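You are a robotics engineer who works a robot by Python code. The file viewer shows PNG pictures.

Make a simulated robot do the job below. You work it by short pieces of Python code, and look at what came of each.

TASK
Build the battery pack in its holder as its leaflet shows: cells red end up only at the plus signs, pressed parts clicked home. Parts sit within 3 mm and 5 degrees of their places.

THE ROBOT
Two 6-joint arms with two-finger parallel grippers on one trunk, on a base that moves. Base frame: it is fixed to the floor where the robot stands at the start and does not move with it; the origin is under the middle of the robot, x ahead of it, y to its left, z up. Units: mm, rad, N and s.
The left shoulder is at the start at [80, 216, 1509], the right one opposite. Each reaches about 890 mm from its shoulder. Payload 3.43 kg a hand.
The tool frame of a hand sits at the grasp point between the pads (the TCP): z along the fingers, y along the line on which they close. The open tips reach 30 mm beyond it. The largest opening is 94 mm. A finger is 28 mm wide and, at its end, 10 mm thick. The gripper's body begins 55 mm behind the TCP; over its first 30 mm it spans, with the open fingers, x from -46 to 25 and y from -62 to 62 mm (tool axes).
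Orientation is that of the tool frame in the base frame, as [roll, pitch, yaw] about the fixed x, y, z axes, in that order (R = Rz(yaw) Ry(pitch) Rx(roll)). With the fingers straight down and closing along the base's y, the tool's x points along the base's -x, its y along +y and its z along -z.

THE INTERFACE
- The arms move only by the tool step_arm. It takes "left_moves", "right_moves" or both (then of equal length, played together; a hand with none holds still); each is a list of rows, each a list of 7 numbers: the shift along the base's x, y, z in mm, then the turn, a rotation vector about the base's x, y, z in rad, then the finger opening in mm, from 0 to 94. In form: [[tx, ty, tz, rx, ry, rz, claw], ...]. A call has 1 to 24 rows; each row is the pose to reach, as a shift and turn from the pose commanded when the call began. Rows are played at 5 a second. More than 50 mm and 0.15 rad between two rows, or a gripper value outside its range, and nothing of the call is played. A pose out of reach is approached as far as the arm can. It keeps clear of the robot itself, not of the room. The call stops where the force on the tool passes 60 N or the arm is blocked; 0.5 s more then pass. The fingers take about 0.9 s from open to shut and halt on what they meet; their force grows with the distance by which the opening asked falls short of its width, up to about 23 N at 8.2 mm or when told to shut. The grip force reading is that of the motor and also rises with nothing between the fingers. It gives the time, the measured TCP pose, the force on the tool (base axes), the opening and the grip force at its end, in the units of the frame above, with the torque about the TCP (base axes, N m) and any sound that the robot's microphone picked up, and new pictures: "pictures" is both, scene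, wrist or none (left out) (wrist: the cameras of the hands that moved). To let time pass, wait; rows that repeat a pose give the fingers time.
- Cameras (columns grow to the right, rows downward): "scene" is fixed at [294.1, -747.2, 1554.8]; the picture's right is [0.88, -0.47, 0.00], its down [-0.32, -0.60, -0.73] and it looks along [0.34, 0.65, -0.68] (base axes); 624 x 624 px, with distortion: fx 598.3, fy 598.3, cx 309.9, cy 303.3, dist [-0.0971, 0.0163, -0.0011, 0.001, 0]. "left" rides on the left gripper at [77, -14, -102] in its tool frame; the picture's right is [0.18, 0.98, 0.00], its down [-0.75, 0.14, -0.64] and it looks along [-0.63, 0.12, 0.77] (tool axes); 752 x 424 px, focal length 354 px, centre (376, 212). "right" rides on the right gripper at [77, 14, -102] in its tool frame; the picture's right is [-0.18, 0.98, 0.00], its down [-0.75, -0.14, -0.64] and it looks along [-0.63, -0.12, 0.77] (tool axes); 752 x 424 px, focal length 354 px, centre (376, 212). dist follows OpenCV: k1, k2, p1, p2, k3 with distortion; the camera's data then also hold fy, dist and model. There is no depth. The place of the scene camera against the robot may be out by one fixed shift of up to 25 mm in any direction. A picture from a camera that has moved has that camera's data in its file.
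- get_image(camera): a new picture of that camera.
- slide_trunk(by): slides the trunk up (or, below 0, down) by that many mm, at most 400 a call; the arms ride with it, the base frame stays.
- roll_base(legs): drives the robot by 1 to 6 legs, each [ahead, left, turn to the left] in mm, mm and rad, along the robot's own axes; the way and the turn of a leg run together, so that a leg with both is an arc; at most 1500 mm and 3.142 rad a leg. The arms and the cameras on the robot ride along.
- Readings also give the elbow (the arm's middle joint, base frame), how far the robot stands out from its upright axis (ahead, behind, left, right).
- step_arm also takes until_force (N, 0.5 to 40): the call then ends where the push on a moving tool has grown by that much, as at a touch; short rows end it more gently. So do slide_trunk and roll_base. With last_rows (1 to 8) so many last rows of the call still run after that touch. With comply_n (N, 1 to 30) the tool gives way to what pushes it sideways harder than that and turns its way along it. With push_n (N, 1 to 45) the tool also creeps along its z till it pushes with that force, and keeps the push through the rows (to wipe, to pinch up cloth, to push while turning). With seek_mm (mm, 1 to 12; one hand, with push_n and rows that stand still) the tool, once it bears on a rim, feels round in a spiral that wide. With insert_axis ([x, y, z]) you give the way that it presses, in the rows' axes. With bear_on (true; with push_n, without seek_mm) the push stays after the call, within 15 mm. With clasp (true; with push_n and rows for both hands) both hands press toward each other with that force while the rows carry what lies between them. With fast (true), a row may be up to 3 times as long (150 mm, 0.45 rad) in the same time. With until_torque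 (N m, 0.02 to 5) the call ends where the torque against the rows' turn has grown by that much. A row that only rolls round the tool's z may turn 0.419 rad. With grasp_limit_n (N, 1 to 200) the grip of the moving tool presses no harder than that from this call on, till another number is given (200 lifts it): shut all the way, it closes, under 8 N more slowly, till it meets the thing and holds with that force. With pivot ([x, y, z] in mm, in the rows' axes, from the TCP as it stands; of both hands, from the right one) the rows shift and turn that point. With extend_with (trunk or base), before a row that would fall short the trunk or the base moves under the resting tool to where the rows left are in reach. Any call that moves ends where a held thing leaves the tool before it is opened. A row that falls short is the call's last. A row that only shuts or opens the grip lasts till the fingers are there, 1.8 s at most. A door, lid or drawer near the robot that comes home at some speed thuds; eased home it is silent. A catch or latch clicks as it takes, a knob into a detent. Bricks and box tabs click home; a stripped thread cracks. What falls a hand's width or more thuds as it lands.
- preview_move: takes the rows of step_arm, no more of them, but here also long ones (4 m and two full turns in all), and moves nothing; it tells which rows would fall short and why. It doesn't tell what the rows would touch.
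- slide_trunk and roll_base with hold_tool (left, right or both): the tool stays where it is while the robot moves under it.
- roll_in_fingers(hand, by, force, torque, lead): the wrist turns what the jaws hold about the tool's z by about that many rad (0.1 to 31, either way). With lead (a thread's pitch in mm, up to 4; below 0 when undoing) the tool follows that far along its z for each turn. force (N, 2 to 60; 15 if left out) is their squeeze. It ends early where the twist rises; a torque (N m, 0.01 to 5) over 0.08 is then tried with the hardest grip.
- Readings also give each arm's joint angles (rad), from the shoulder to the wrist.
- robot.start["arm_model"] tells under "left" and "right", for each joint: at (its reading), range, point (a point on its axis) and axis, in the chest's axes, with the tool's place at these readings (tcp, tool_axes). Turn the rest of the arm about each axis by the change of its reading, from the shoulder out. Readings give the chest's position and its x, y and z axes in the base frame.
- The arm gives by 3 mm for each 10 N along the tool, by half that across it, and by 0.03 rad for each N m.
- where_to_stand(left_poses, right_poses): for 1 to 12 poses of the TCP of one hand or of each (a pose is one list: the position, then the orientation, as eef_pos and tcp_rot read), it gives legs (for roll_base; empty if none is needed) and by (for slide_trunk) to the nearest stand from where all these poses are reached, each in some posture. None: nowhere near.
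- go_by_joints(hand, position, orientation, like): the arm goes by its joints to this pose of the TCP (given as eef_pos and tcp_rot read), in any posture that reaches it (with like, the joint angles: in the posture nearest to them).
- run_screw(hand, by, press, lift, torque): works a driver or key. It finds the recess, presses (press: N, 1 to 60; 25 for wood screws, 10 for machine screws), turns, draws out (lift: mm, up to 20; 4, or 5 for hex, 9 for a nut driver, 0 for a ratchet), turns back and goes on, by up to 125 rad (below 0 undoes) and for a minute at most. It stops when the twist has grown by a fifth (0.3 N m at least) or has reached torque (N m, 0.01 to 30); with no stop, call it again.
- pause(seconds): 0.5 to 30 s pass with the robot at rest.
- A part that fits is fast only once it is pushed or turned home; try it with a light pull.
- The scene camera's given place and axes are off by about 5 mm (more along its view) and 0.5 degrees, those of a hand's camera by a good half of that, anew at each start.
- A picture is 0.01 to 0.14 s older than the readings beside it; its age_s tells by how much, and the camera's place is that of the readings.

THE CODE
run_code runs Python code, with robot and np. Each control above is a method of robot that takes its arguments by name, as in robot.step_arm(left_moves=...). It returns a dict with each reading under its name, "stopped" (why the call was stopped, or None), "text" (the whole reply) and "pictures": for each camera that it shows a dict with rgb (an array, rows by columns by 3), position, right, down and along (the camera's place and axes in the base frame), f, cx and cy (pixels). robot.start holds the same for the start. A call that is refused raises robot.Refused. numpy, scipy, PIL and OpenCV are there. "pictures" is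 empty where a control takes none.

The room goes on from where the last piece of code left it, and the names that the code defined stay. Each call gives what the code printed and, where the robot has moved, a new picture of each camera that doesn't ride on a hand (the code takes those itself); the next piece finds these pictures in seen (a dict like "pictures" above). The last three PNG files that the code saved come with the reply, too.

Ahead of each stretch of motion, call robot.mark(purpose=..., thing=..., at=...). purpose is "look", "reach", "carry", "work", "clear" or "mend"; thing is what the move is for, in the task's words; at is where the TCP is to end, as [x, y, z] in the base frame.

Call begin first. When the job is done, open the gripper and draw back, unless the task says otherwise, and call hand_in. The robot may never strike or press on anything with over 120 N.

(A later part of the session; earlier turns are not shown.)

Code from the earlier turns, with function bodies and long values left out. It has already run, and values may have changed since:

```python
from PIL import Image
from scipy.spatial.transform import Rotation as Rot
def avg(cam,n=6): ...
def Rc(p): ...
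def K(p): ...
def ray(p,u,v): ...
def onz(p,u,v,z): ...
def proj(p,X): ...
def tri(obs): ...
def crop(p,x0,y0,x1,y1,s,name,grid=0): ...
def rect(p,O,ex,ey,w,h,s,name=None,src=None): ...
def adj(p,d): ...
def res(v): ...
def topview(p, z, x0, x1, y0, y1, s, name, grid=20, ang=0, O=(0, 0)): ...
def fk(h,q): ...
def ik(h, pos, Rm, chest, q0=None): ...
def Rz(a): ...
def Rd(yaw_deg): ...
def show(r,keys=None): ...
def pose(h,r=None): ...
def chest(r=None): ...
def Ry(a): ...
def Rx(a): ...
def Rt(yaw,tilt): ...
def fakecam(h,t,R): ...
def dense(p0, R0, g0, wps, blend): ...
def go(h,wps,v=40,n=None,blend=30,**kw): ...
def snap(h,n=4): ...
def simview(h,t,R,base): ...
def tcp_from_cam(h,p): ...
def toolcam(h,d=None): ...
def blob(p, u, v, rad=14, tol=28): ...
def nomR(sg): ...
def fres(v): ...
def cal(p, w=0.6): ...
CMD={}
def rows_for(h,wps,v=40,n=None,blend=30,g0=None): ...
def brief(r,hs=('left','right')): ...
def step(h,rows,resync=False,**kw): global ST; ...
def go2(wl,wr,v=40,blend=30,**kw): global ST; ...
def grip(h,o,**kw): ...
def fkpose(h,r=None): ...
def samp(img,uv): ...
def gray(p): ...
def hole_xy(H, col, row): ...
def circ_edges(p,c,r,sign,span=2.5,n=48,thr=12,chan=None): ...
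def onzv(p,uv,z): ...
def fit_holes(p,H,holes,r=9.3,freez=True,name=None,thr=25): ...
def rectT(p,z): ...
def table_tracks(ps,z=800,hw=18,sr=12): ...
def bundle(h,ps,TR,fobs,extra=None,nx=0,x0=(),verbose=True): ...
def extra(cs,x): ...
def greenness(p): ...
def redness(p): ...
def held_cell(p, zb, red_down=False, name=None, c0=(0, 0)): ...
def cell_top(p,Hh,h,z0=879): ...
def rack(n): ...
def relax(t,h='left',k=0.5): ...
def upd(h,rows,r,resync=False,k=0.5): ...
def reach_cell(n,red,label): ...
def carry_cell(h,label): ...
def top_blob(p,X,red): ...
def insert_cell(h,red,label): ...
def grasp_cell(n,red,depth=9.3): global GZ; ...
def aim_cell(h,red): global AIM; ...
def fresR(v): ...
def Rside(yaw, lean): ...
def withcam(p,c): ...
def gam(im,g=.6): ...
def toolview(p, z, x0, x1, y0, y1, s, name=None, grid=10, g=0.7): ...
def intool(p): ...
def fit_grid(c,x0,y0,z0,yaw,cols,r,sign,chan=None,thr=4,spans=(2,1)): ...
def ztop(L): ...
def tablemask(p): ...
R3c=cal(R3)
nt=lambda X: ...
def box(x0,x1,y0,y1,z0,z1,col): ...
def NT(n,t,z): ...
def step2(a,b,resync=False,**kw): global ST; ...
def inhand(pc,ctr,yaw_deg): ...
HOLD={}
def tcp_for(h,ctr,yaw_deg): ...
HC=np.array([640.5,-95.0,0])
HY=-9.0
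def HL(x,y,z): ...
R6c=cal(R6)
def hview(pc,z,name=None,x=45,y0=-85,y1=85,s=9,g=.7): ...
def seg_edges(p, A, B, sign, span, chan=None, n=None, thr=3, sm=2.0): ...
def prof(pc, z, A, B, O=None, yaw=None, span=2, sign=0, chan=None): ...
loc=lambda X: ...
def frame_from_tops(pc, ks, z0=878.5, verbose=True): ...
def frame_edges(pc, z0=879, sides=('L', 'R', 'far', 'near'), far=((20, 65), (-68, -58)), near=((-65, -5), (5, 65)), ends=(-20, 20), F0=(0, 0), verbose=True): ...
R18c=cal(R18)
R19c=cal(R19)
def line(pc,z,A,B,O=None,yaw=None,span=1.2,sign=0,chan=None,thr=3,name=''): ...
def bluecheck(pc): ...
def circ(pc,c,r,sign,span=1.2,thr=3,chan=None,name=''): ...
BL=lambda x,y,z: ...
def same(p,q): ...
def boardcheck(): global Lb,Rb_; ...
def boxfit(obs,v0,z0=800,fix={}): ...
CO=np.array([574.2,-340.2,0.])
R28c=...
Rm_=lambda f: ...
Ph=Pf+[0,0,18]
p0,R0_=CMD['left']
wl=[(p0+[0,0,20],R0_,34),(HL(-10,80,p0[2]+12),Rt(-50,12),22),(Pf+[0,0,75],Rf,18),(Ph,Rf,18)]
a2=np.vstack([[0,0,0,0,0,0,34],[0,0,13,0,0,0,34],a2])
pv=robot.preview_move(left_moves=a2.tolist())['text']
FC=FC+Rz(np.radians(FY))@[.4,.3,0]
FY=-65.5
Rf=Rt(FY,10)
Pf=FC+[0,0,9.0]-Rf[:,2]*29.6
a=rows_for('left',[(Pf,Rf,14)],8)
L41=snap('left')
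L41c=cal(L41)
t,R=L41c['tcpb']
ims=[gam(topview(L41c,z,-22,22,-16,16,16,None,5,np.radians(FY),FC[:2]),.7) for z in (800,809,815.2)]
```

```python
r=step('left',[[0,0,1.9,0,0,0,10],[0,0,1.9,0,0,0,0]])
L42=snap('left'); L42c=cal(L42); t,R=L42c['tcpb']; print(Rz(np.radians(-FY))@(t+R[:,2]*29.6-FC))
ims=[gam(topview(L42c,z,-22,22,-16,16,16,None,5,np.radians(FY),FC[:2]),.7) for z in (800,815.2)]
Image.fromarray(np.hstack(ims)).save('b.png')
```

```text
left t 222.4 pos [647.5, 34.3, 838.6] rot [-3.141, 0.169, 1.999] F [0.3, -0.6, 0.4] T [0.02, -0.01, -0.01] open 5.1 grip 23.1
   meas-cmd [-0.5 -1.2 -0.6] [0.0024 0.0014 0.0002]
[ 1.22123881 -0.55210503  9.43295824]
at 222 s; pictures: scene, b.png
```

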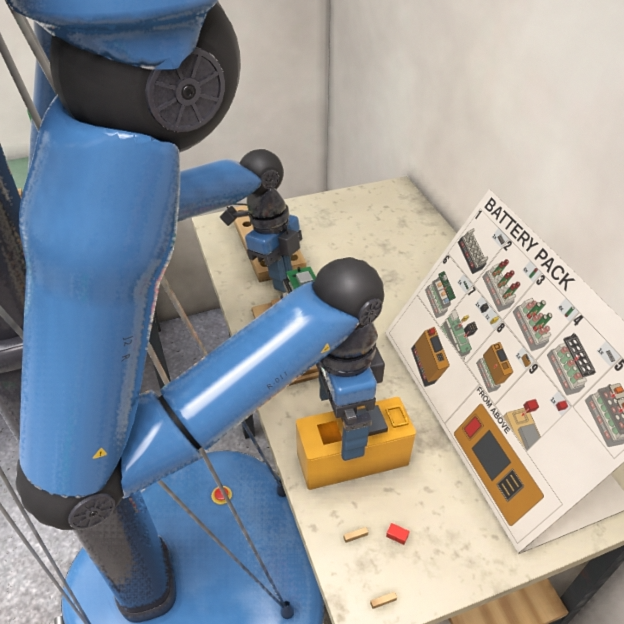

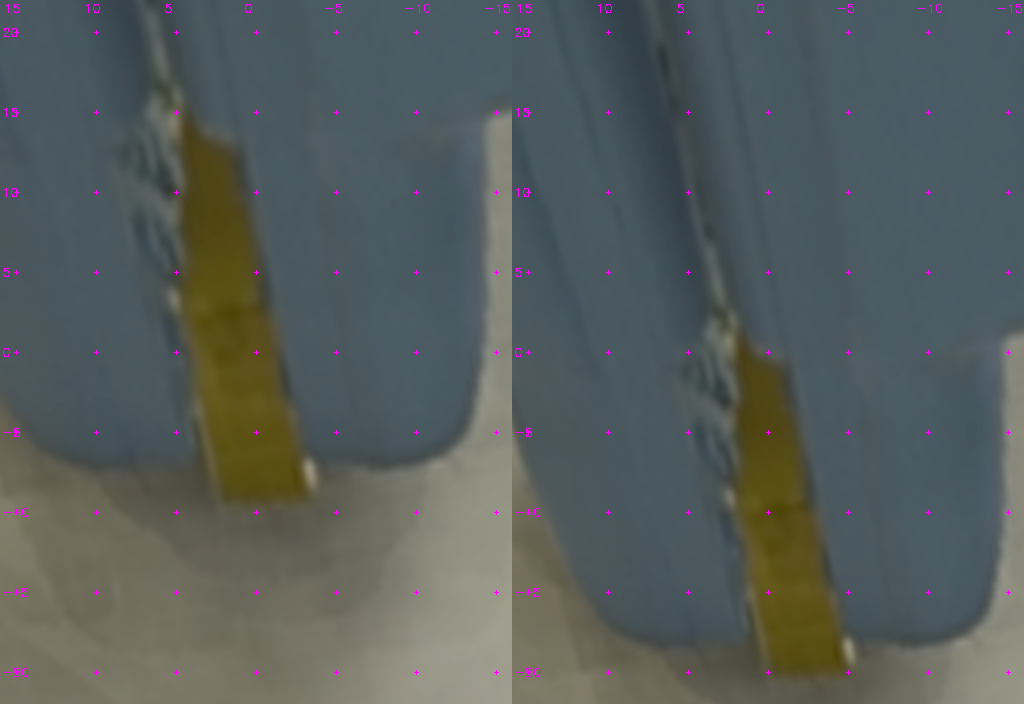

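```python
HOLD['left']=inhand(L42c,FC+Rz(np.radians(FY))@[-.05,-.5,0],FY); print(HOLD['left'][0])
Pt,Rt_=tcp_for('left',HL(1.9,-0.3,903.0),HY-0.45); print(Pt,loc(Pt))
p0,R0_=CMD['left']
wl=[(p0+[0,0,108],R0_,0),(Pt+Rz(np.radians(HY))@[-2,14,12],Rt_,0),(Pt+[0,0,8],Rt_,0),(Pt,Rt_,0)]
a=rows_for('left',wl,36,None,[30,8,4]); print(len(a))
for x in a:
    R_=Rot.from_rotvec(x[3:6]).as_matrix()@R0_; print(loc(p0+x[:3]+R_@HOLD['left'][0]),np.degrees(x[5]).round(),loc(p0+x[:3]+R_@[-46,-48,-55]))
pv=robot.preview_move(left_moves=a.tolist())['text']; print(pv[:400])
if pv.startswith('every'):
    robot.mark(purpose='carry',thing='fuse',at=Pt.round(1).tolist())
    r=step('left',a)
    L43=snap('left'); L43c=cal(L43); t,R=L43c['tcpb']; Cb=t+R@HOLD['left'][0]; print(loc(Cb),np.degrees(Rot.from_matrix(R@HOLD['left'][1]).as_euler('xyz')).round(2))
    Image.fromarray(gam(L43['rgb'])).resize((1504,848),Image.LANCZOS).save('a.png')
    ims=[gam(topview(L43c,z,-26,20,-16,16,16,None,5,np.radians(HY),HC[:2]),.55) for z in (894,899.7,Cb[2])]
    Image.fromarray(np.hstack(ims)).save('b.png')
```

```text
[ 2.84203583  0.05285056 38.68402462]
[638.65837583 -95.02581753 941.61001121] [-1.8100e+00 -3.1000e-01  9.4161e+02]
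13
[-11.05 126.31 816.09] 0.0 [-33.26  72.91 916.72]
[-11.05 126.31 845.96] 0.0 [-33.26  72.91 946.59]
[-11.04 126.18 881.09] 0.0 [-33.19  72.75 981.72]
[ -9.84 115.05 904.55] 6.0 [ -26.77   59.75 1005.18]
[ -8.4  101.48 909.54] 12.0 [ -18.74   44.57 1010.16]
[ -7.    87.95 910.56] 19.0 [ -10.61   30.21 1011.18]
[ -5.64  74.45 911.36] 26.0 [  -2.47   16.67 1011.98]
[ -4.33  60.97 912.17] 32.0 [   5.58    3.95 1012.78]
[ -3.06  47.51 912.97] 39.0 [  13.45   -7.97 1013.57]
[ -1.85  34.07 913.78] 46.0 [  21.05  -19.11 1014.37]
[-6.8000e-01  2.0600e+01  9.1457e+02] 53.0 [  28.29  -29.55 1015.16]
[  1.41   3.13 911.96] 56.0 [  33.36  -45.18 1012.54]
[ 1.90e+00 -3.00e-01  9.03e+02] 56.0 [  33.85  -48.61 1003.58]
every row is in reach
left t 225.5 pos [638.6, -94.4, 941.1] rot [3.141, 0.177, 2.972] F [-0.4, -0.5, -0.1] T [0.0, -0.02, 0.01] open 5.1 grip 22.9
   meas-cmd [-0.1  0.6 -0.5] [-0.0005 -0.0078 -0.0038]
[ 1.7500e+00 -2.3000e-01  9.0252e+02] [ 0.05 -0.41 -9.77]
at 225 s; pictures: scene, a.png, b.png
```

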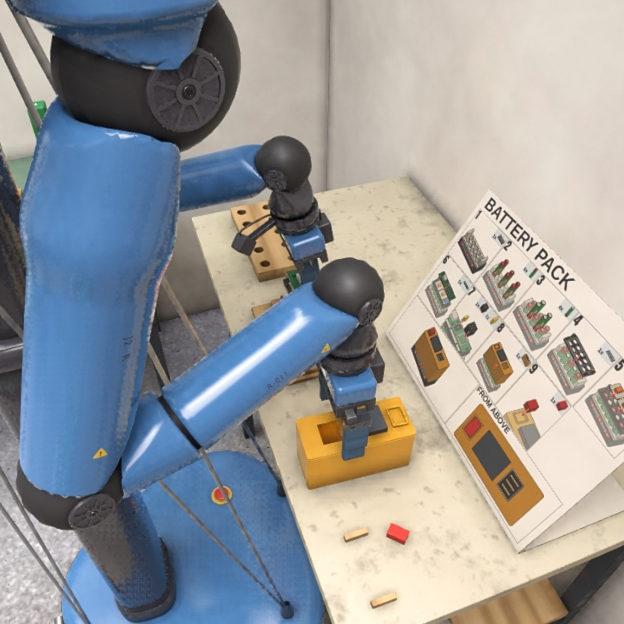

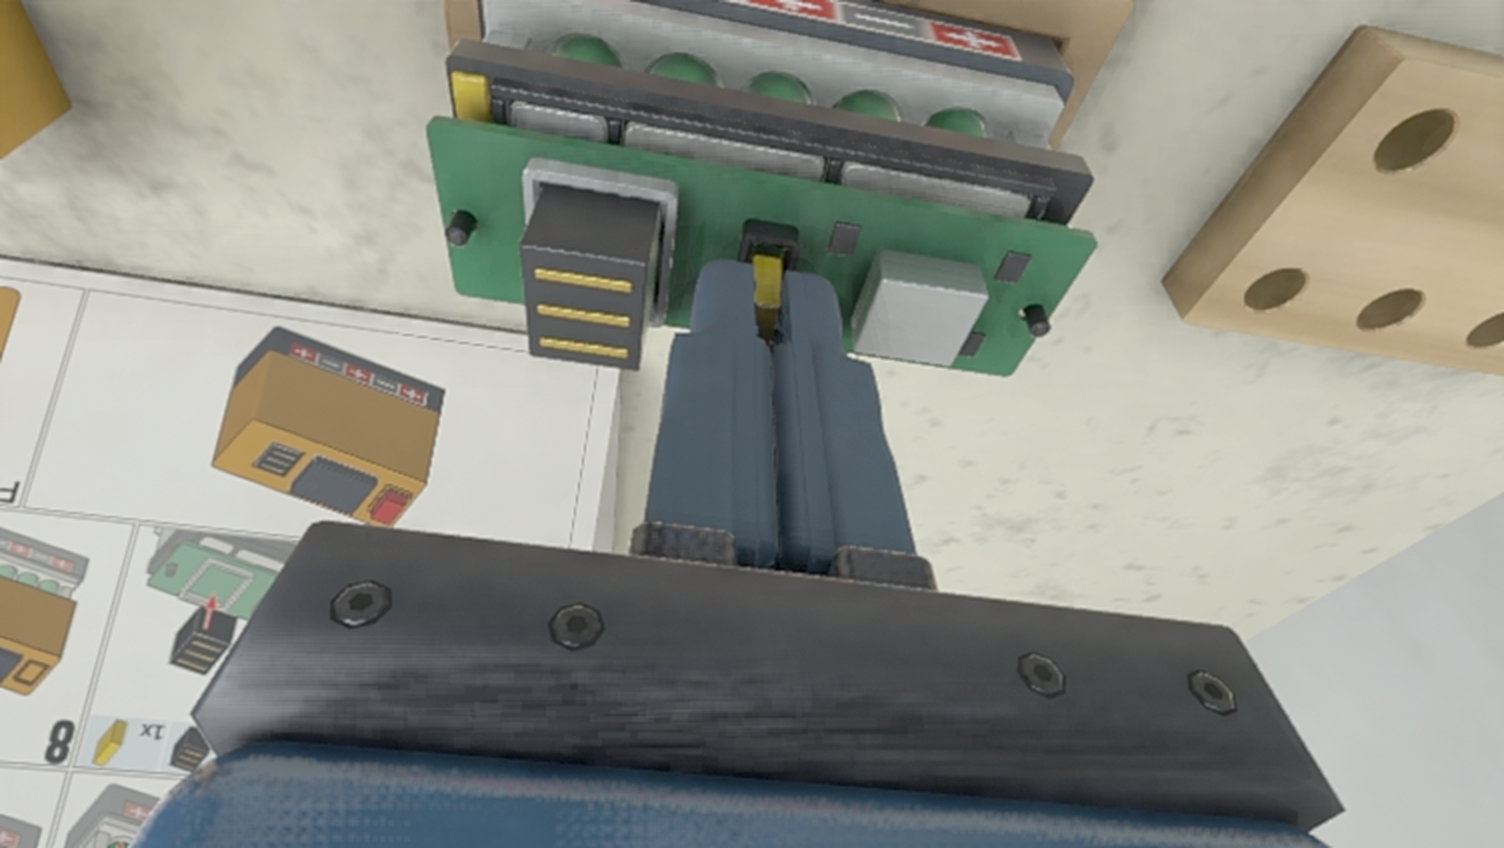

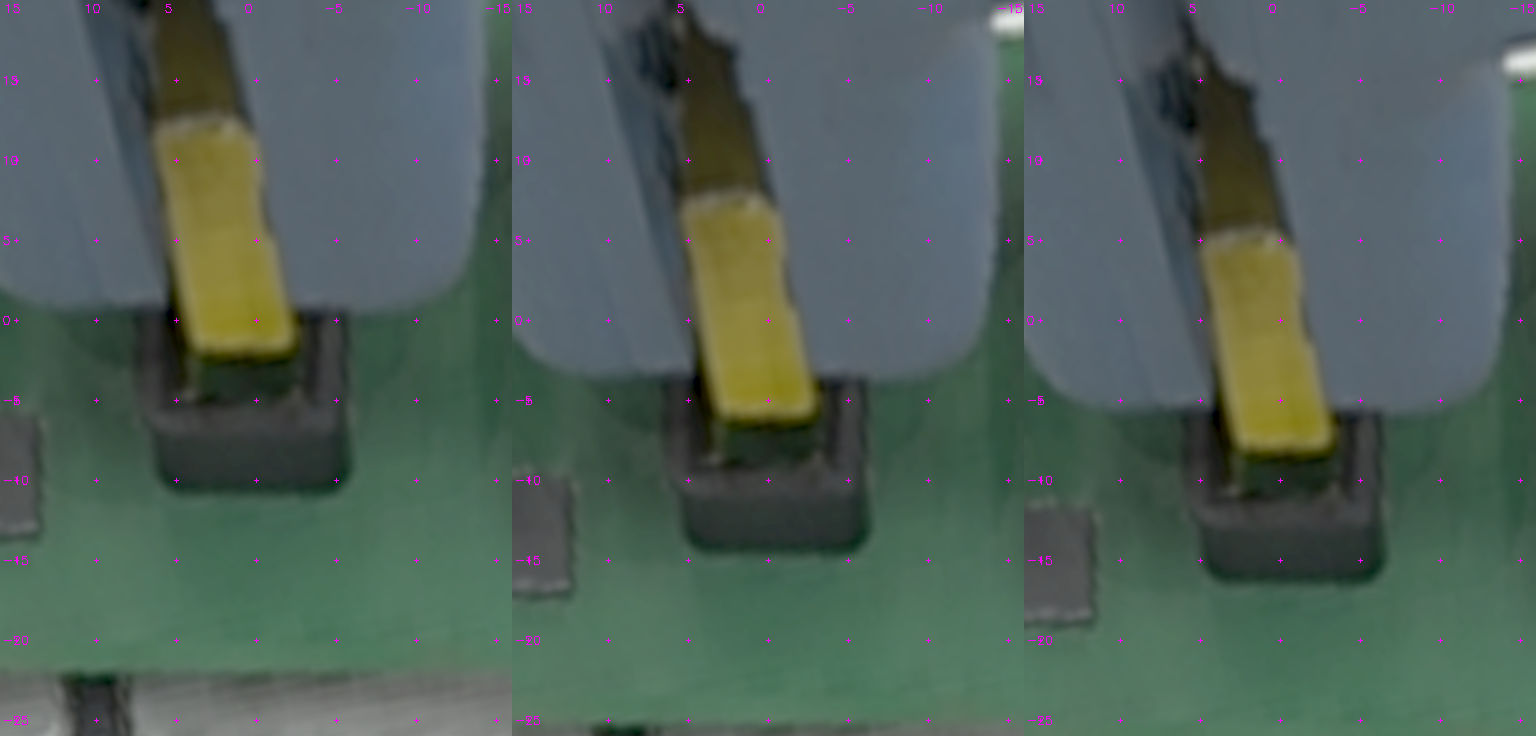

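```python
pc=L43c; grn=pc['rgbf'][...,1]-pc['rgbf'][...,0]
line(pc,894,(-15,71),(15,71),span=2,chan=grn,name='L'); line(pc,894,(-15,-71),(15,-71),span=2,chan=grn,name='R'); line(pc,891,(-20.5,-30),(-20.5,30),span=2,chan=grn,name='near')
d=Rz(np.radians(HY))@[-0.1,0.3,0]; th=np.radians(.25)
robot.mark(purpose='work',thing='fuse',at=(t+d+[0,0,-8.5]).round(1).tolist())
rows=[[d[0],d[1],z,0,0,th,0] for z in (-1.2,-2.5,-4,-5.5,-7,-8.5,-10,-11.5,-13)]
r=step('left',rows,until_force=8); print(r.get('heard'))
L44=snap('left'); L44c=cal(L44); t,R=L44c['tcpb']; Cb=t+R@HOLD['left'][0]; print(loc(Cb))
ims=[gam(topview(L44c,z,-26,20,-16,16,16,None,5,np.radians(HY),HC[:2]),.55) for z in (894,899.7,Cb[2])]
Image.fromarray(np.hstack(ims)).save('b.png')
```

```text
L y = 70.57 at x 0.0 yaw -0.57 n 52 44
R y = -70.32 at x 0.0 yaw -0.04 n 58 50
near x = -20.23 at y 0.0 yaw -0.11 n 120 120
left t 227.9 pos [635.5, -93.1, 932.8] rot [-3.141, 0.176, 2.978] F [0.5, 0.2, 0.9] T [0.02, 0.04, 0.02] open 5.1 grip 22.5
  stopped: stopped in row 9 (left hand): the force on the tool changed by as much as was asked; the commanded pose now lies on the row's line, as far along as the tool got {'heard': 'snap', 'stopped in row 9 (left hand)': "the force on the tool changed by as much as was asked; the commanded pose now lies on the row's line, as far along as the tool got"}
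   meas-cmd [-3.1  1.3  4.4] [-0.0012 -0.0027 -0.0005]
snap
[-4.9000e-01  3.5000e-01  8.9458e+02]
at 228 s; pictures: scene, b.png
```

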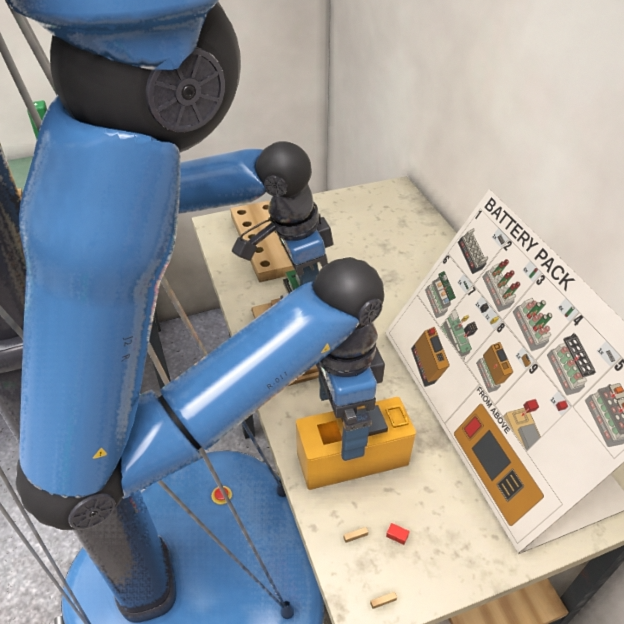

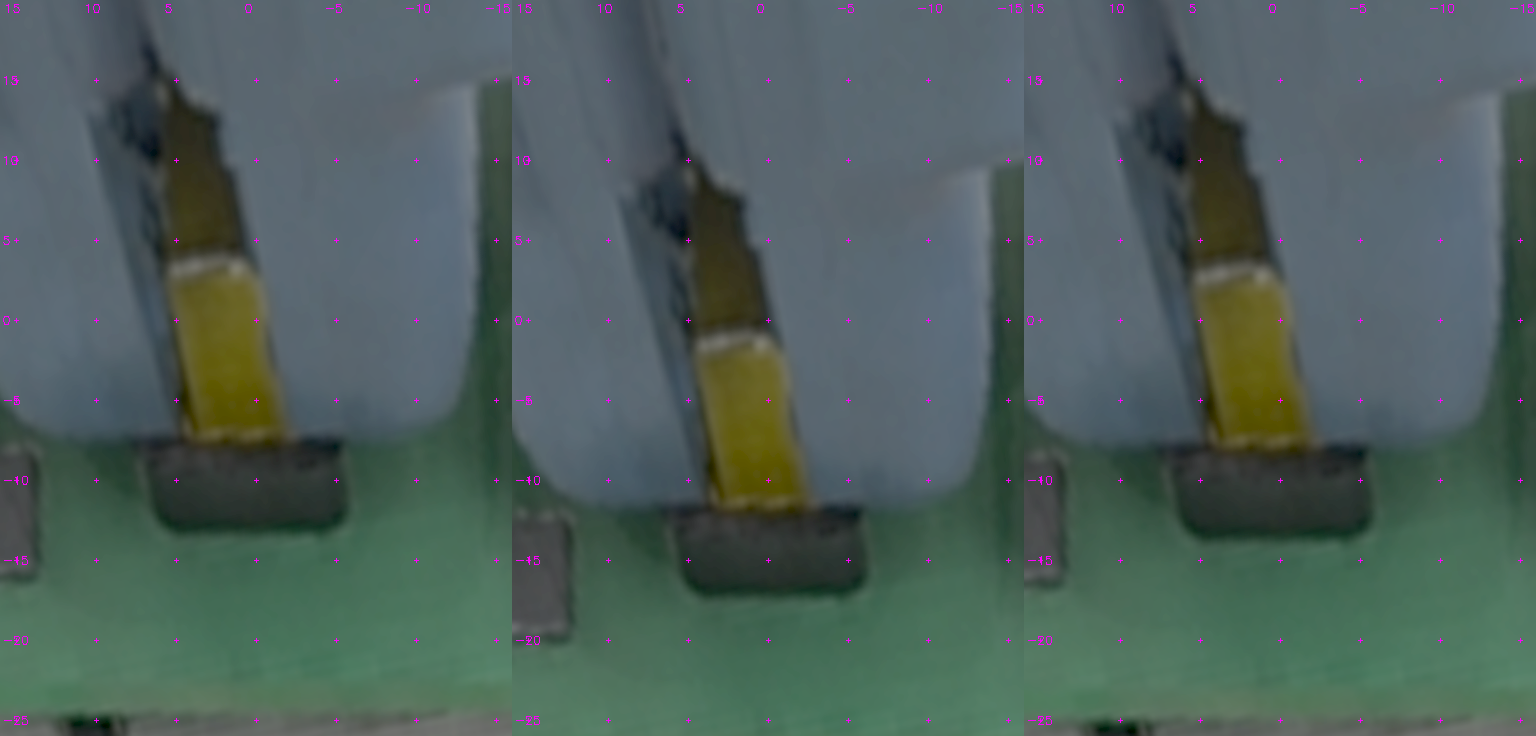

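```python
R29=snap('right'); R29c=cal(R29); print(R29c['tcpb'][0],R28c['tcpb'][0])
ims=[gam(topview(p_,z,-90,90,-45,45,5.5,None,10,np.radians(-13),CO[:2]),1) for p_,z in ((R29c,877.5),(R6c,877.5),(R3c,877.5))]
Image.fromarray(np.hstack(ims)).save('a.png')
yel=R29c['rgbf'][...,0]-R29c['rgbf'][...,2]
for nm,p_ in (('R29',R29c),('R28',R28c)):
    yel=p_['rgbf'][...,0]-p_['rgbf'][...,2]; print(nm)
    for x0,x1 in ((-68,-30),(-20,20),(30,68)):
        line(p_,877.5,(x0,33),(x1,33),CO,-13,3,-1,yel,name=' L'); line(p_,877.5,(x0,-33),(x1,-33),CO,-13,3,1,yel,name=' R')
for nm,p_ in (('R19',R19c),('R18',R18c)):
    Image.fromarray(gam(topview(p_,800 if nm=='R18' else 877.5,-90,10,-45,45,7,None,10,np.radians(-13),CO[:2]),1)).save(nm+'t.png')
```

```text
[ 553.65491998 -337.54816588  924.12602893] [ 553.63483713 -337.88276601  923.86220789]
R29
 L y = 33.67 at x -49.0 yaw 0.02 n 76 76
 R y = -32.81 at x -49.0 yaw 0.01 n 76 76
 L y = 33.67 at x 0.0 yaw 0.04 n 80 80
 R y = -32.75 at x 0.0 yaw -0.11 n 80 80
 L y = 33.67 at x 49.0 yaw 0.04 n 76 76
 R y = -32.82 at x 49.0 yaw -0.07 n 76 76
R28
 L y = 33.36 at x -49.0 yaw 0.08 n 76 76
 R y = -33.0 at x -49.0 yaw 0.01 n 76 76
 L y = 33.34 at x 0.0 yaw -0.01 n 80 80
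 R y = -32.95 at x 0.0 yaw -0.2 n 80 80
 L y = 33.32 at x 49.0 yaw -0.14 n 76 76
 R y = -32.96 at x 49.0 yaw 0.07 n 76 76
at 228 s; pictures: a.png, R19t.png, R18t.png
```

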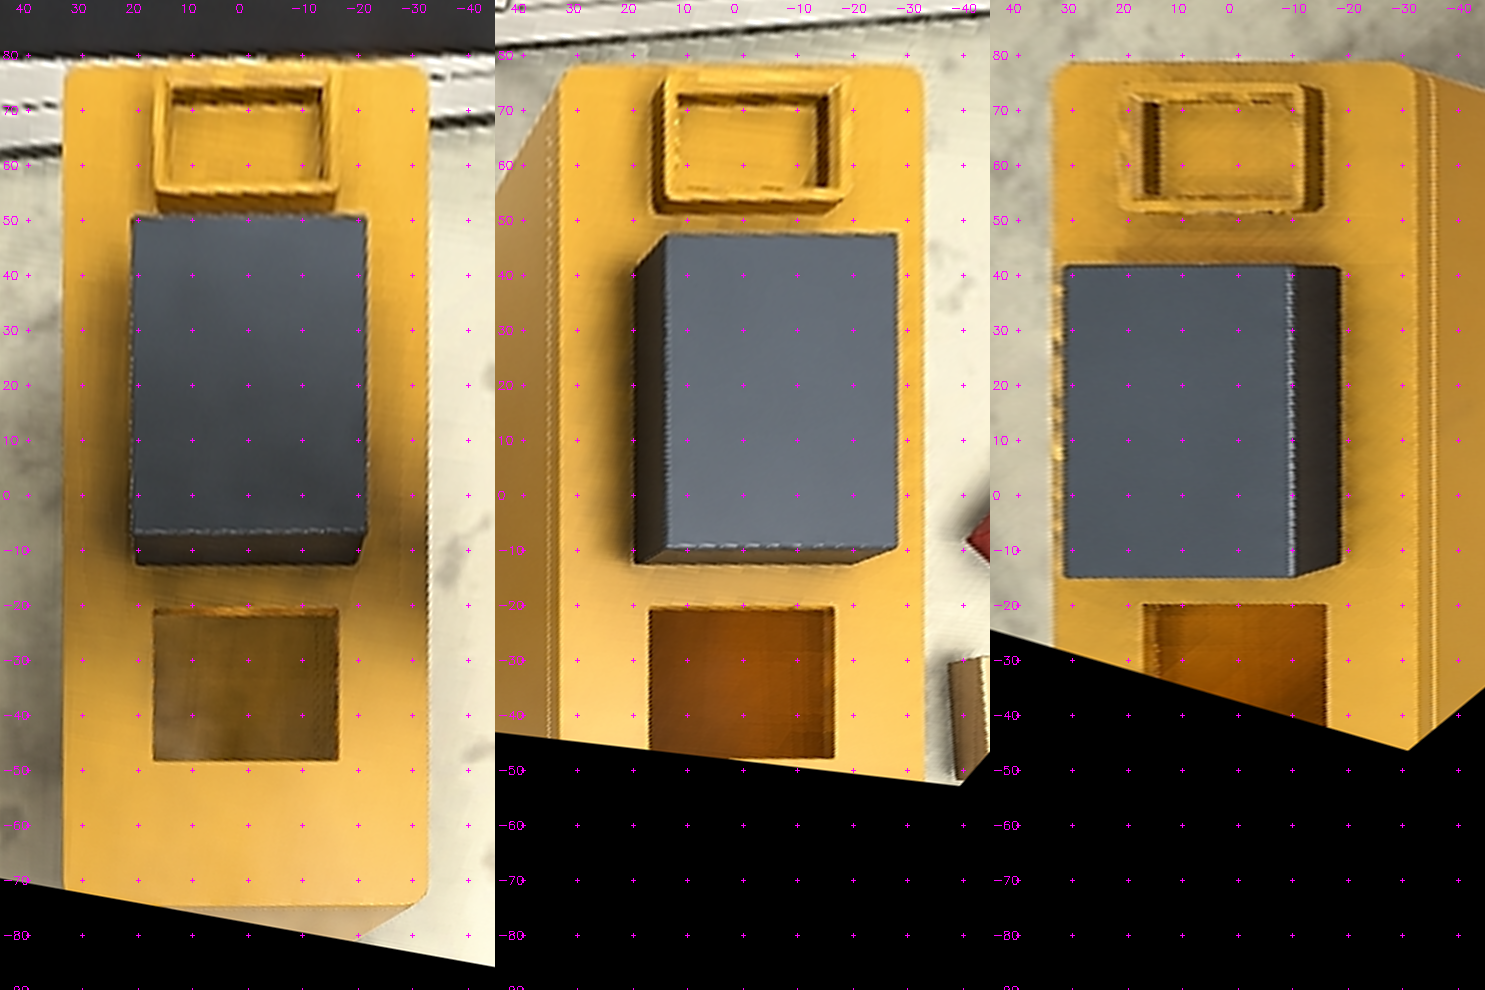

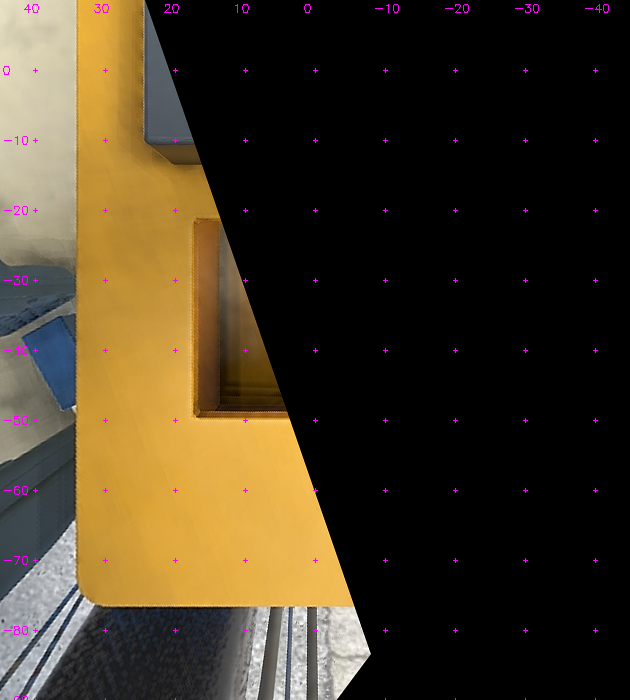

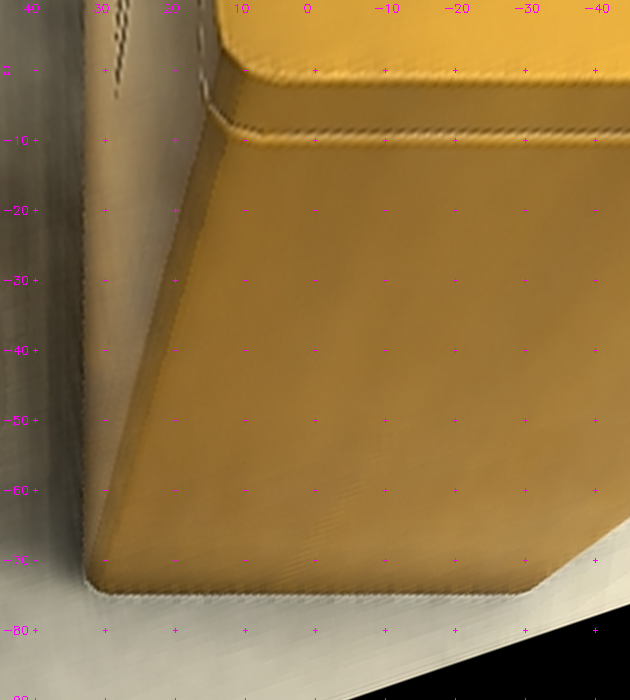

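```python
CV=CO+Rz(np.radians(-13))@[1.9,0.35,800]
Pc=CV+Rz(np.radians(-13))@[-20,0,74]
PKL=HL(0,160,905)
p0,R0_=CMD['left']
wl=[(HL(-2,75,p0[2]+22),Rt(-55,5),40),(PKL,Rd(-99),66)]
CMDs=CMD['left']; CMD['left']=(p0+[0,0,24],R0_)
a=rows_for('left',wl,40,None,40,g0=16); CMD['left']=CMDs
a[:,2]+=24; a=np.vstack([[0,0,0,0,0,0,15],[0,0,12,0,0,0,15],[0,0,23,0,0,0,16],a])
for x in a:
    R_=Rot.from_rotvec(x[3:6]).as_matrix()@R0_; print(loc(p0+x[:3]+R_@[14,0,29.6]),np.degrees(x[5]).round(),x[6].round())
b=rows_for('right',[(Pc,Rd(-13),84)],40,len(a))
pv=robot.preview_move(left_moves=a.tolist(),right_moves=b.tolist())['text']; print(pv[:400])
if pv.startswith('every'):
    robot.mark(purpose='reach',thing='cover',at=Pc.round(1).tolist())
    r=step2(a,b)
    L45=snap('left'); L45c=cal(L45); R30=snap('right'); R30c=cal(R30); print(Rz(np.radians(13))@(R30c['tcpb'][0]-CV))
    Image.fromarray(np.vstack([gam(L45['rgb']),gam(R30['rgb'],.9)])).resize((1128,1272),Image.LANCZOS).save('a.png')
```

```text
[-13.84   1.13 901.21] 0.0 15.0
[-13.84   1.13 913.21] 0.0 15.0
[-13.84   1.13 924.21] 0.0 16.0
[-13.77   7.02 925.12] -3.0 18.0
[-13.57  18.17 924.95] -9.0 21.0
[-13.16  31.31 924.77] -17.0 25.0
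[-12.59  44.47 924.54] -24.0 29.0
[-11.84  57.81 923.7 ] -31.0 33.0
[-10.91  71.48 921.72] -39.0 36.0
[ -9.8   85.49 918.46] -46.0 40.0
[ -8.52  99.86 913.77] -53.0 45.0
[ -7.07 114.62 907.42] -60.0 49.0
[ -5.46 129.7  899.55] -68.0 53.0
[ -3.73 144.66 891.5 ] -75.0 57.0
[ -1.9  159.43 883.45] -82.0 62.0
[-5.8000e-01  1.6965e+02  8.7782e+02] -87.0 65.0
[  0.  174.  875.4] -89.0 66.0
every row is in reach
left t 231.9 pos [667.1, 62.9, 904.9] rot [3.137, 0.002, 1.415] F [0.6, -0.6, -0.3] T [0.03, -0.01, 0.03] open 68.6 grip 0.0
right t 231.9 pos [556.7, -336.5, 875.3] rot [-3.14, -0.003, 2.918] F [0.0, 0.7, -0.7] T [0.01, 0.0, -0.01] open 84.3 grip 0.1
   meas-cmd [ 1.6 -0.1 -0.1] [-0.0027 -0.0042  0.0013]
   meas-cmd [ 0.1 -0.7  1.3] [-0.0009  0.0033  0.0033]
[-20.26584376  -0.39172462  74.6580832 ]
at 232 s; pictures: scene, a.png
```

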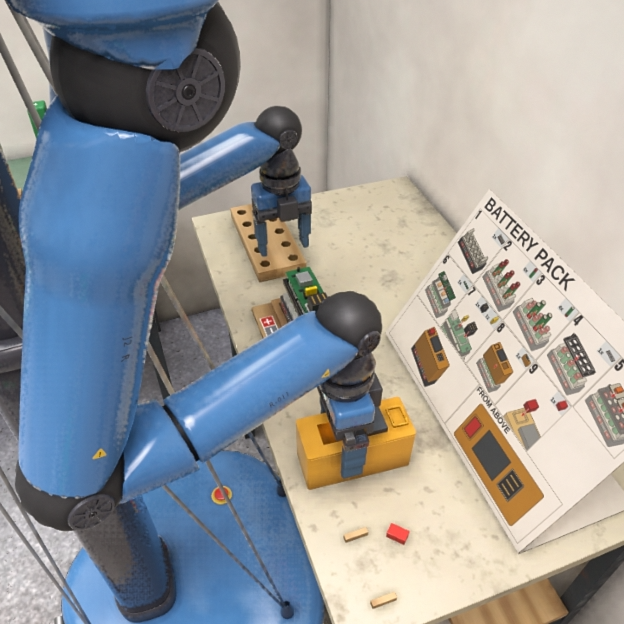

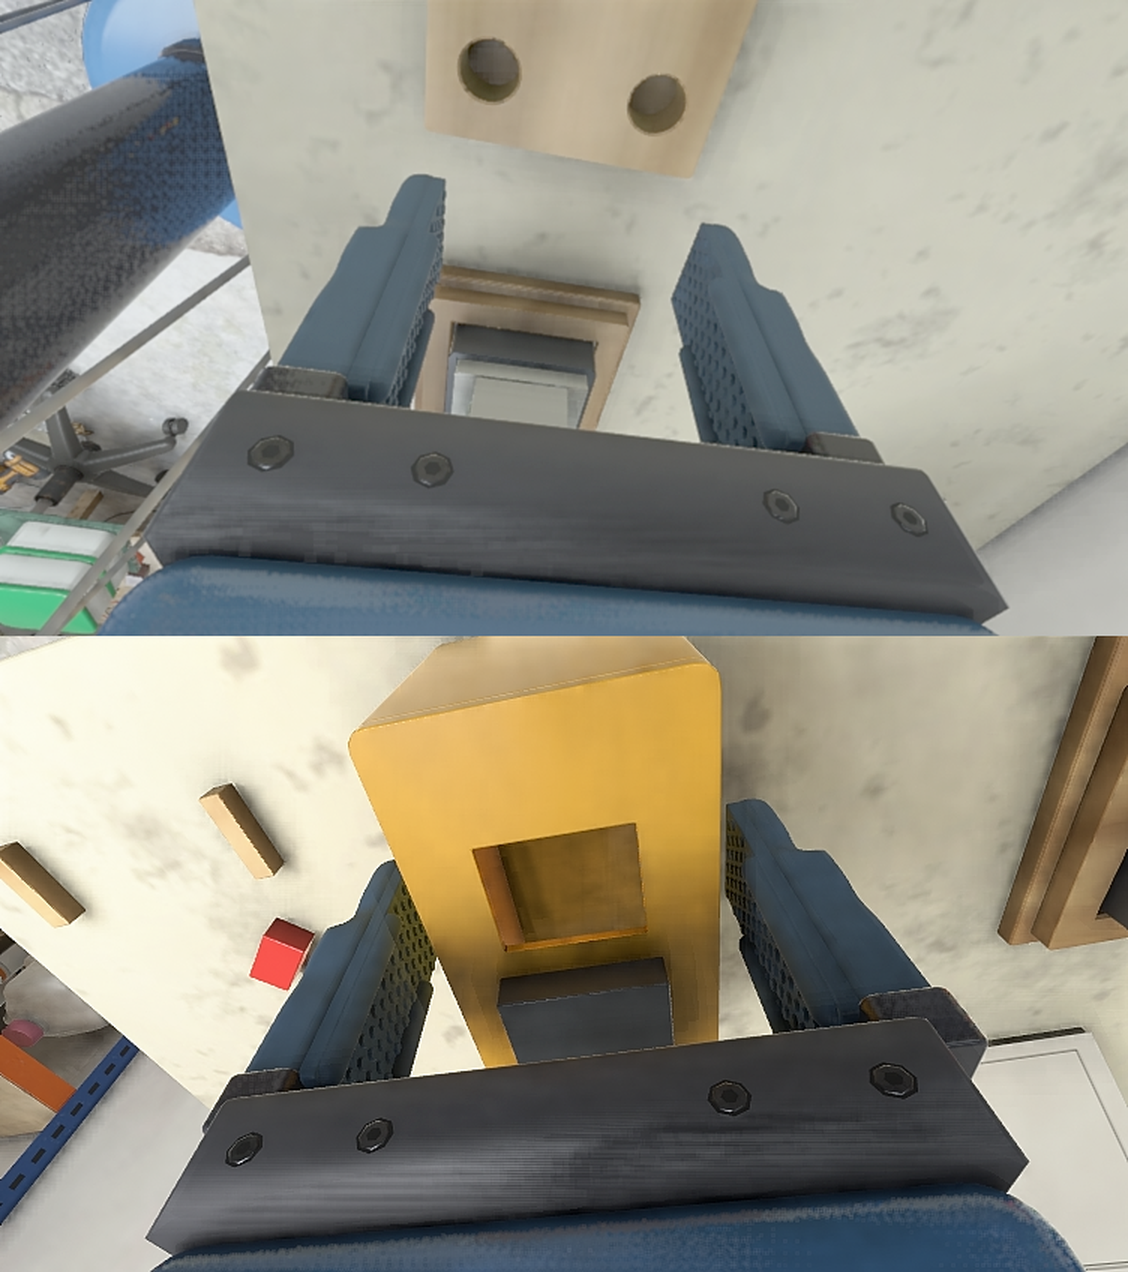

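```python
r=grip('right',57)
R31=snap('right'); R31c=cal(R31)
def coverfit(pc,O,yaw,z):
    yel=pc['rgbf'][...,0]-pc['rgbf'][...,2]
    l=line(pc,z,(-70,33.15),(-35,33.15),O,yaw,2.5,-1,yel,name=' L'); r_=line(pc,z,(-70,-33.15),(-35,-33.15),O,yaw,2.5,1,yel,name=' R')
    line(pc,z,(-20,33.15),(10,33.15),O,yaw,2.5,-1,yel,name=' L2')
    e=line(pc,z,(-76.5,-25),(-76.5,25),O,yaw,2.5,0,name=' end'); w=line(pc,z,(-50,-14),(-50,14),O,yaw,2.5,0,name=' win')
coverfit(R31c,CV,-13,877.5)
print(R31c['tcpb'][0])
robot.mark(purpose='carry',thing='cover',at=(Pc+[0,0,95]).round(1).tolist())
r=robot.slide_trunk(by=95); ST=r; brief(r); print(r['trunk travel left (down, up)'],r['chest position'])
for h in ('left','right'): CMD[h]=pose(h)
R32=snap('right'); R32c=cal(R32); L46=snap('left'); L46c=cal(L46)
Image.fromarray(np.vstack([gam(L46['rgb']),gam(R32['rgb'],.9)])).resize((1128,1272),Image.LANCZOS).save('a.png')
```

```text
right t 233.3 pos [556.0, -335.9, 874.7] rot [-3.14, -0.003, 2.918] F [-0.7, 0.3, 0.1] T [-0.04, -0.13, 0.0] open 70.5 grip 23.8
  stopped: None {'left_mean force': [-0.27, -0.19, 0.0], 'right_mean force': [0.06, -0.12, -0.07]}
   meas-cmd [-0.7  0.2  0.1] [-0.0004  0.0016  0.0017]
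 L y = 33.3 at x -52.5 yaw 0.24 n 70 70
 R y = -33.72 at x -52.5 yaw -0.18 n 70 70
 L2 y = 33.27 at x -5.0 yaw -0.6 n 60 46
 end x = -75.99 at y 0.0 yaw 0.25 n 100 99
 win x = -49.58 at y 0.0 yaw 0.13 n 56 56
[ 555.47275842 -335.82223704  874.43807315]
left t 235.0 pos [667.9, 62.1, 999.3] rot [3.138, 0.002, 1.415] F [0.4, 0.5, -0.4] T [-0.04, -0.02, 0.0] open 65.4 grip 0.0
right t 235.0 pos [554.4, -336.5, 968.9] rot [-3.14, -0.005, 2.918] F [-0.2, 0.5, -1.3] T [0.02, 0.03, -0.01] open 70.5 grip 22.7
[-840.0, 0.0] [340.4, -135.5, 1508.3]
at 235 s; pictures: scene, a.png
```

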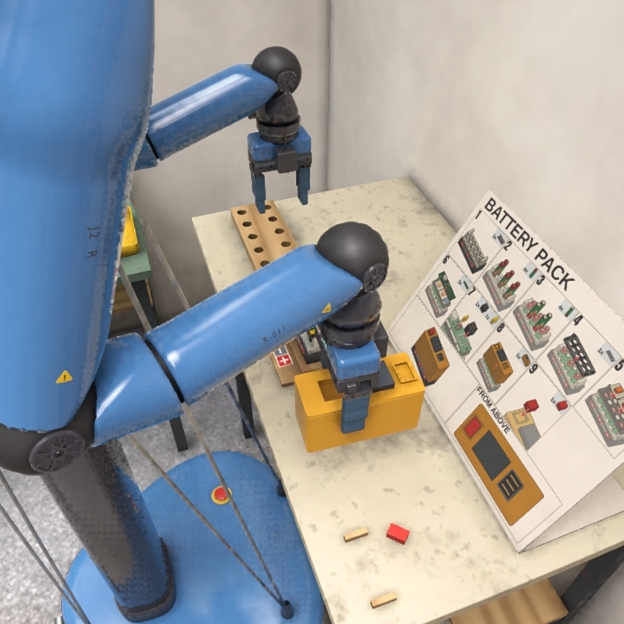

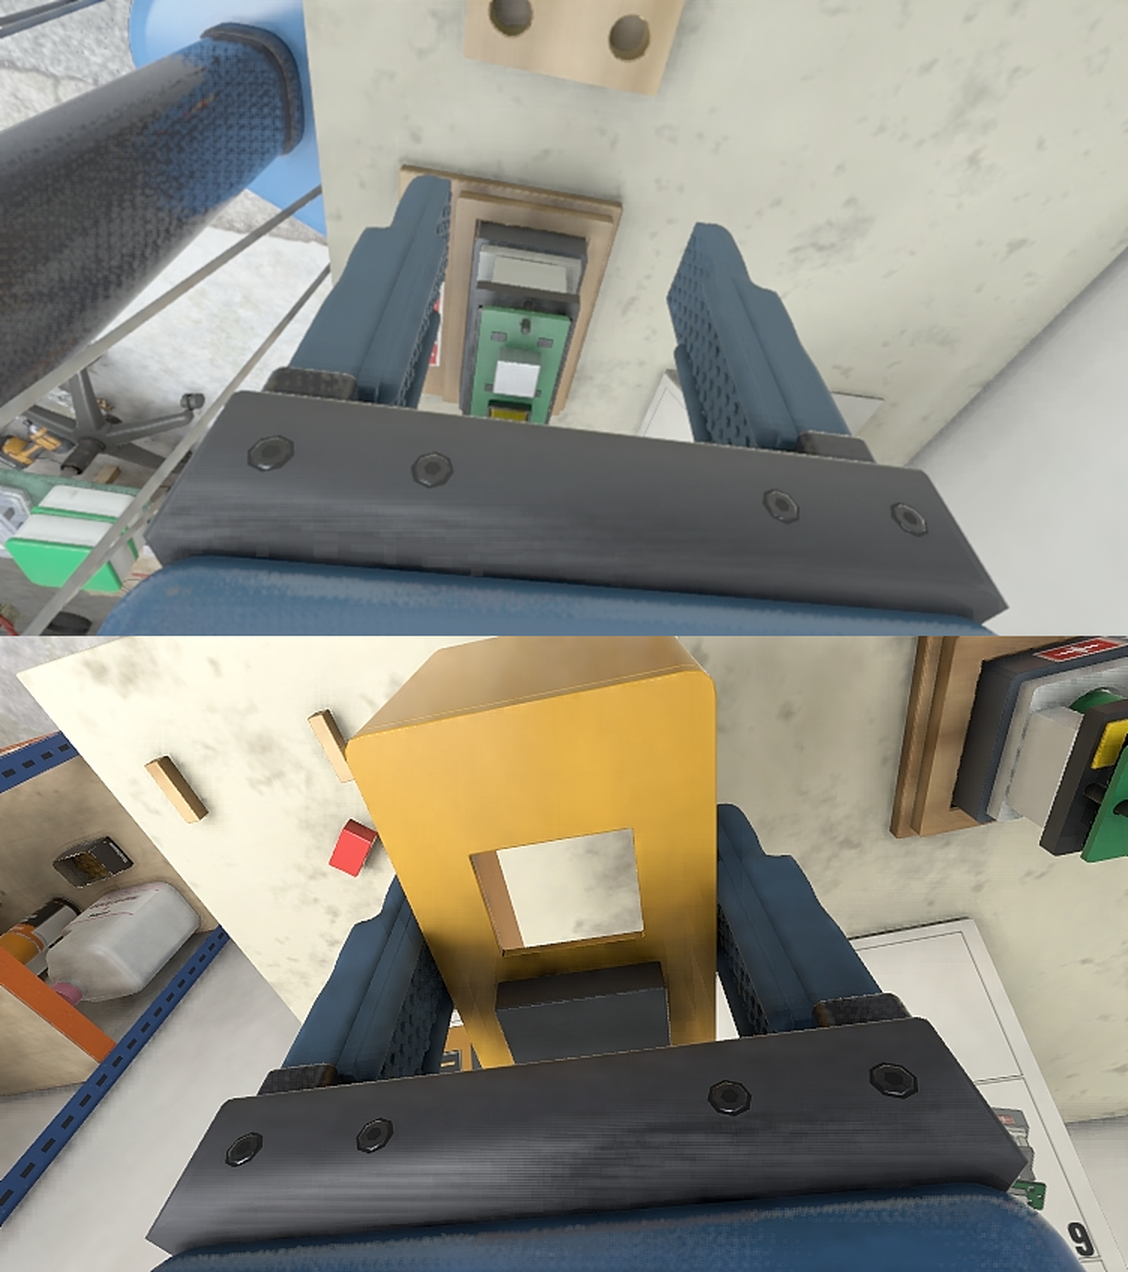

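```python
q=same(R32,R31c); coverfit(q,CV,-13,877.5)
for nm,p_ in (('R31',R31c),('R32',q)):
    line(p_,886,(-14.5,-15),(-14.5,15),CV,-13,2.5,0,name=nm+' pad top edge'); line(p_,877.5,(-22.3,-12),(-22.3,12),CV,-13,2,0,name=nm+' win far')
ims=[gam(crop(p_,200,0,520,120,4,'a.png',10),1) for p_ in (R31,R32)]; Image.fromarray(np.vstack(ims)).save('a.png')
ims=[gam(topview(L46c,z,-45,45,20,95,7,None,10,np.radians(HY),HC[:2]),.7) for z in (842,878.6,894)]; Image.fromarray(np.hstack(ims)).save('b.png')
ims=[gam(topview(R32c,z,-45,45,-95,-45,9,None,10,np.radians(HY),HC[:2]),.6) for z in (842,878.6,894)]; Image.fromarray(np.hstack(ims)).save('c.png')
```

```text
L y = 33.3 at x -52.5 yaw 0.24 n 70 70
 R y = -33.75 at x -52.5 yaw -0.1 n 70 70
 L2 y = 33.19 at x -5.0 yaw -0.82 n 60 57
 end x = -76.04 at y 0.0 yaw 0.28 n 100 100
 win x = -49.49 at y 0.0 yaw -0.16 n 56 55
R31 pad top edge x = -12.71 at y 0.0 yaw 1.46 n 60 55
R31 win far x = -21.41 at y 0.0 yaw 0.3 n 48 48
R32 pad top edge x = -12.7 at y 0.0 yaw 1.17 n 60 58
R32 win far x = -23.45 at y 0.0 yaw 0.25 n 48 48
at 235 s; pictures: a.png, b.png, c.png
```

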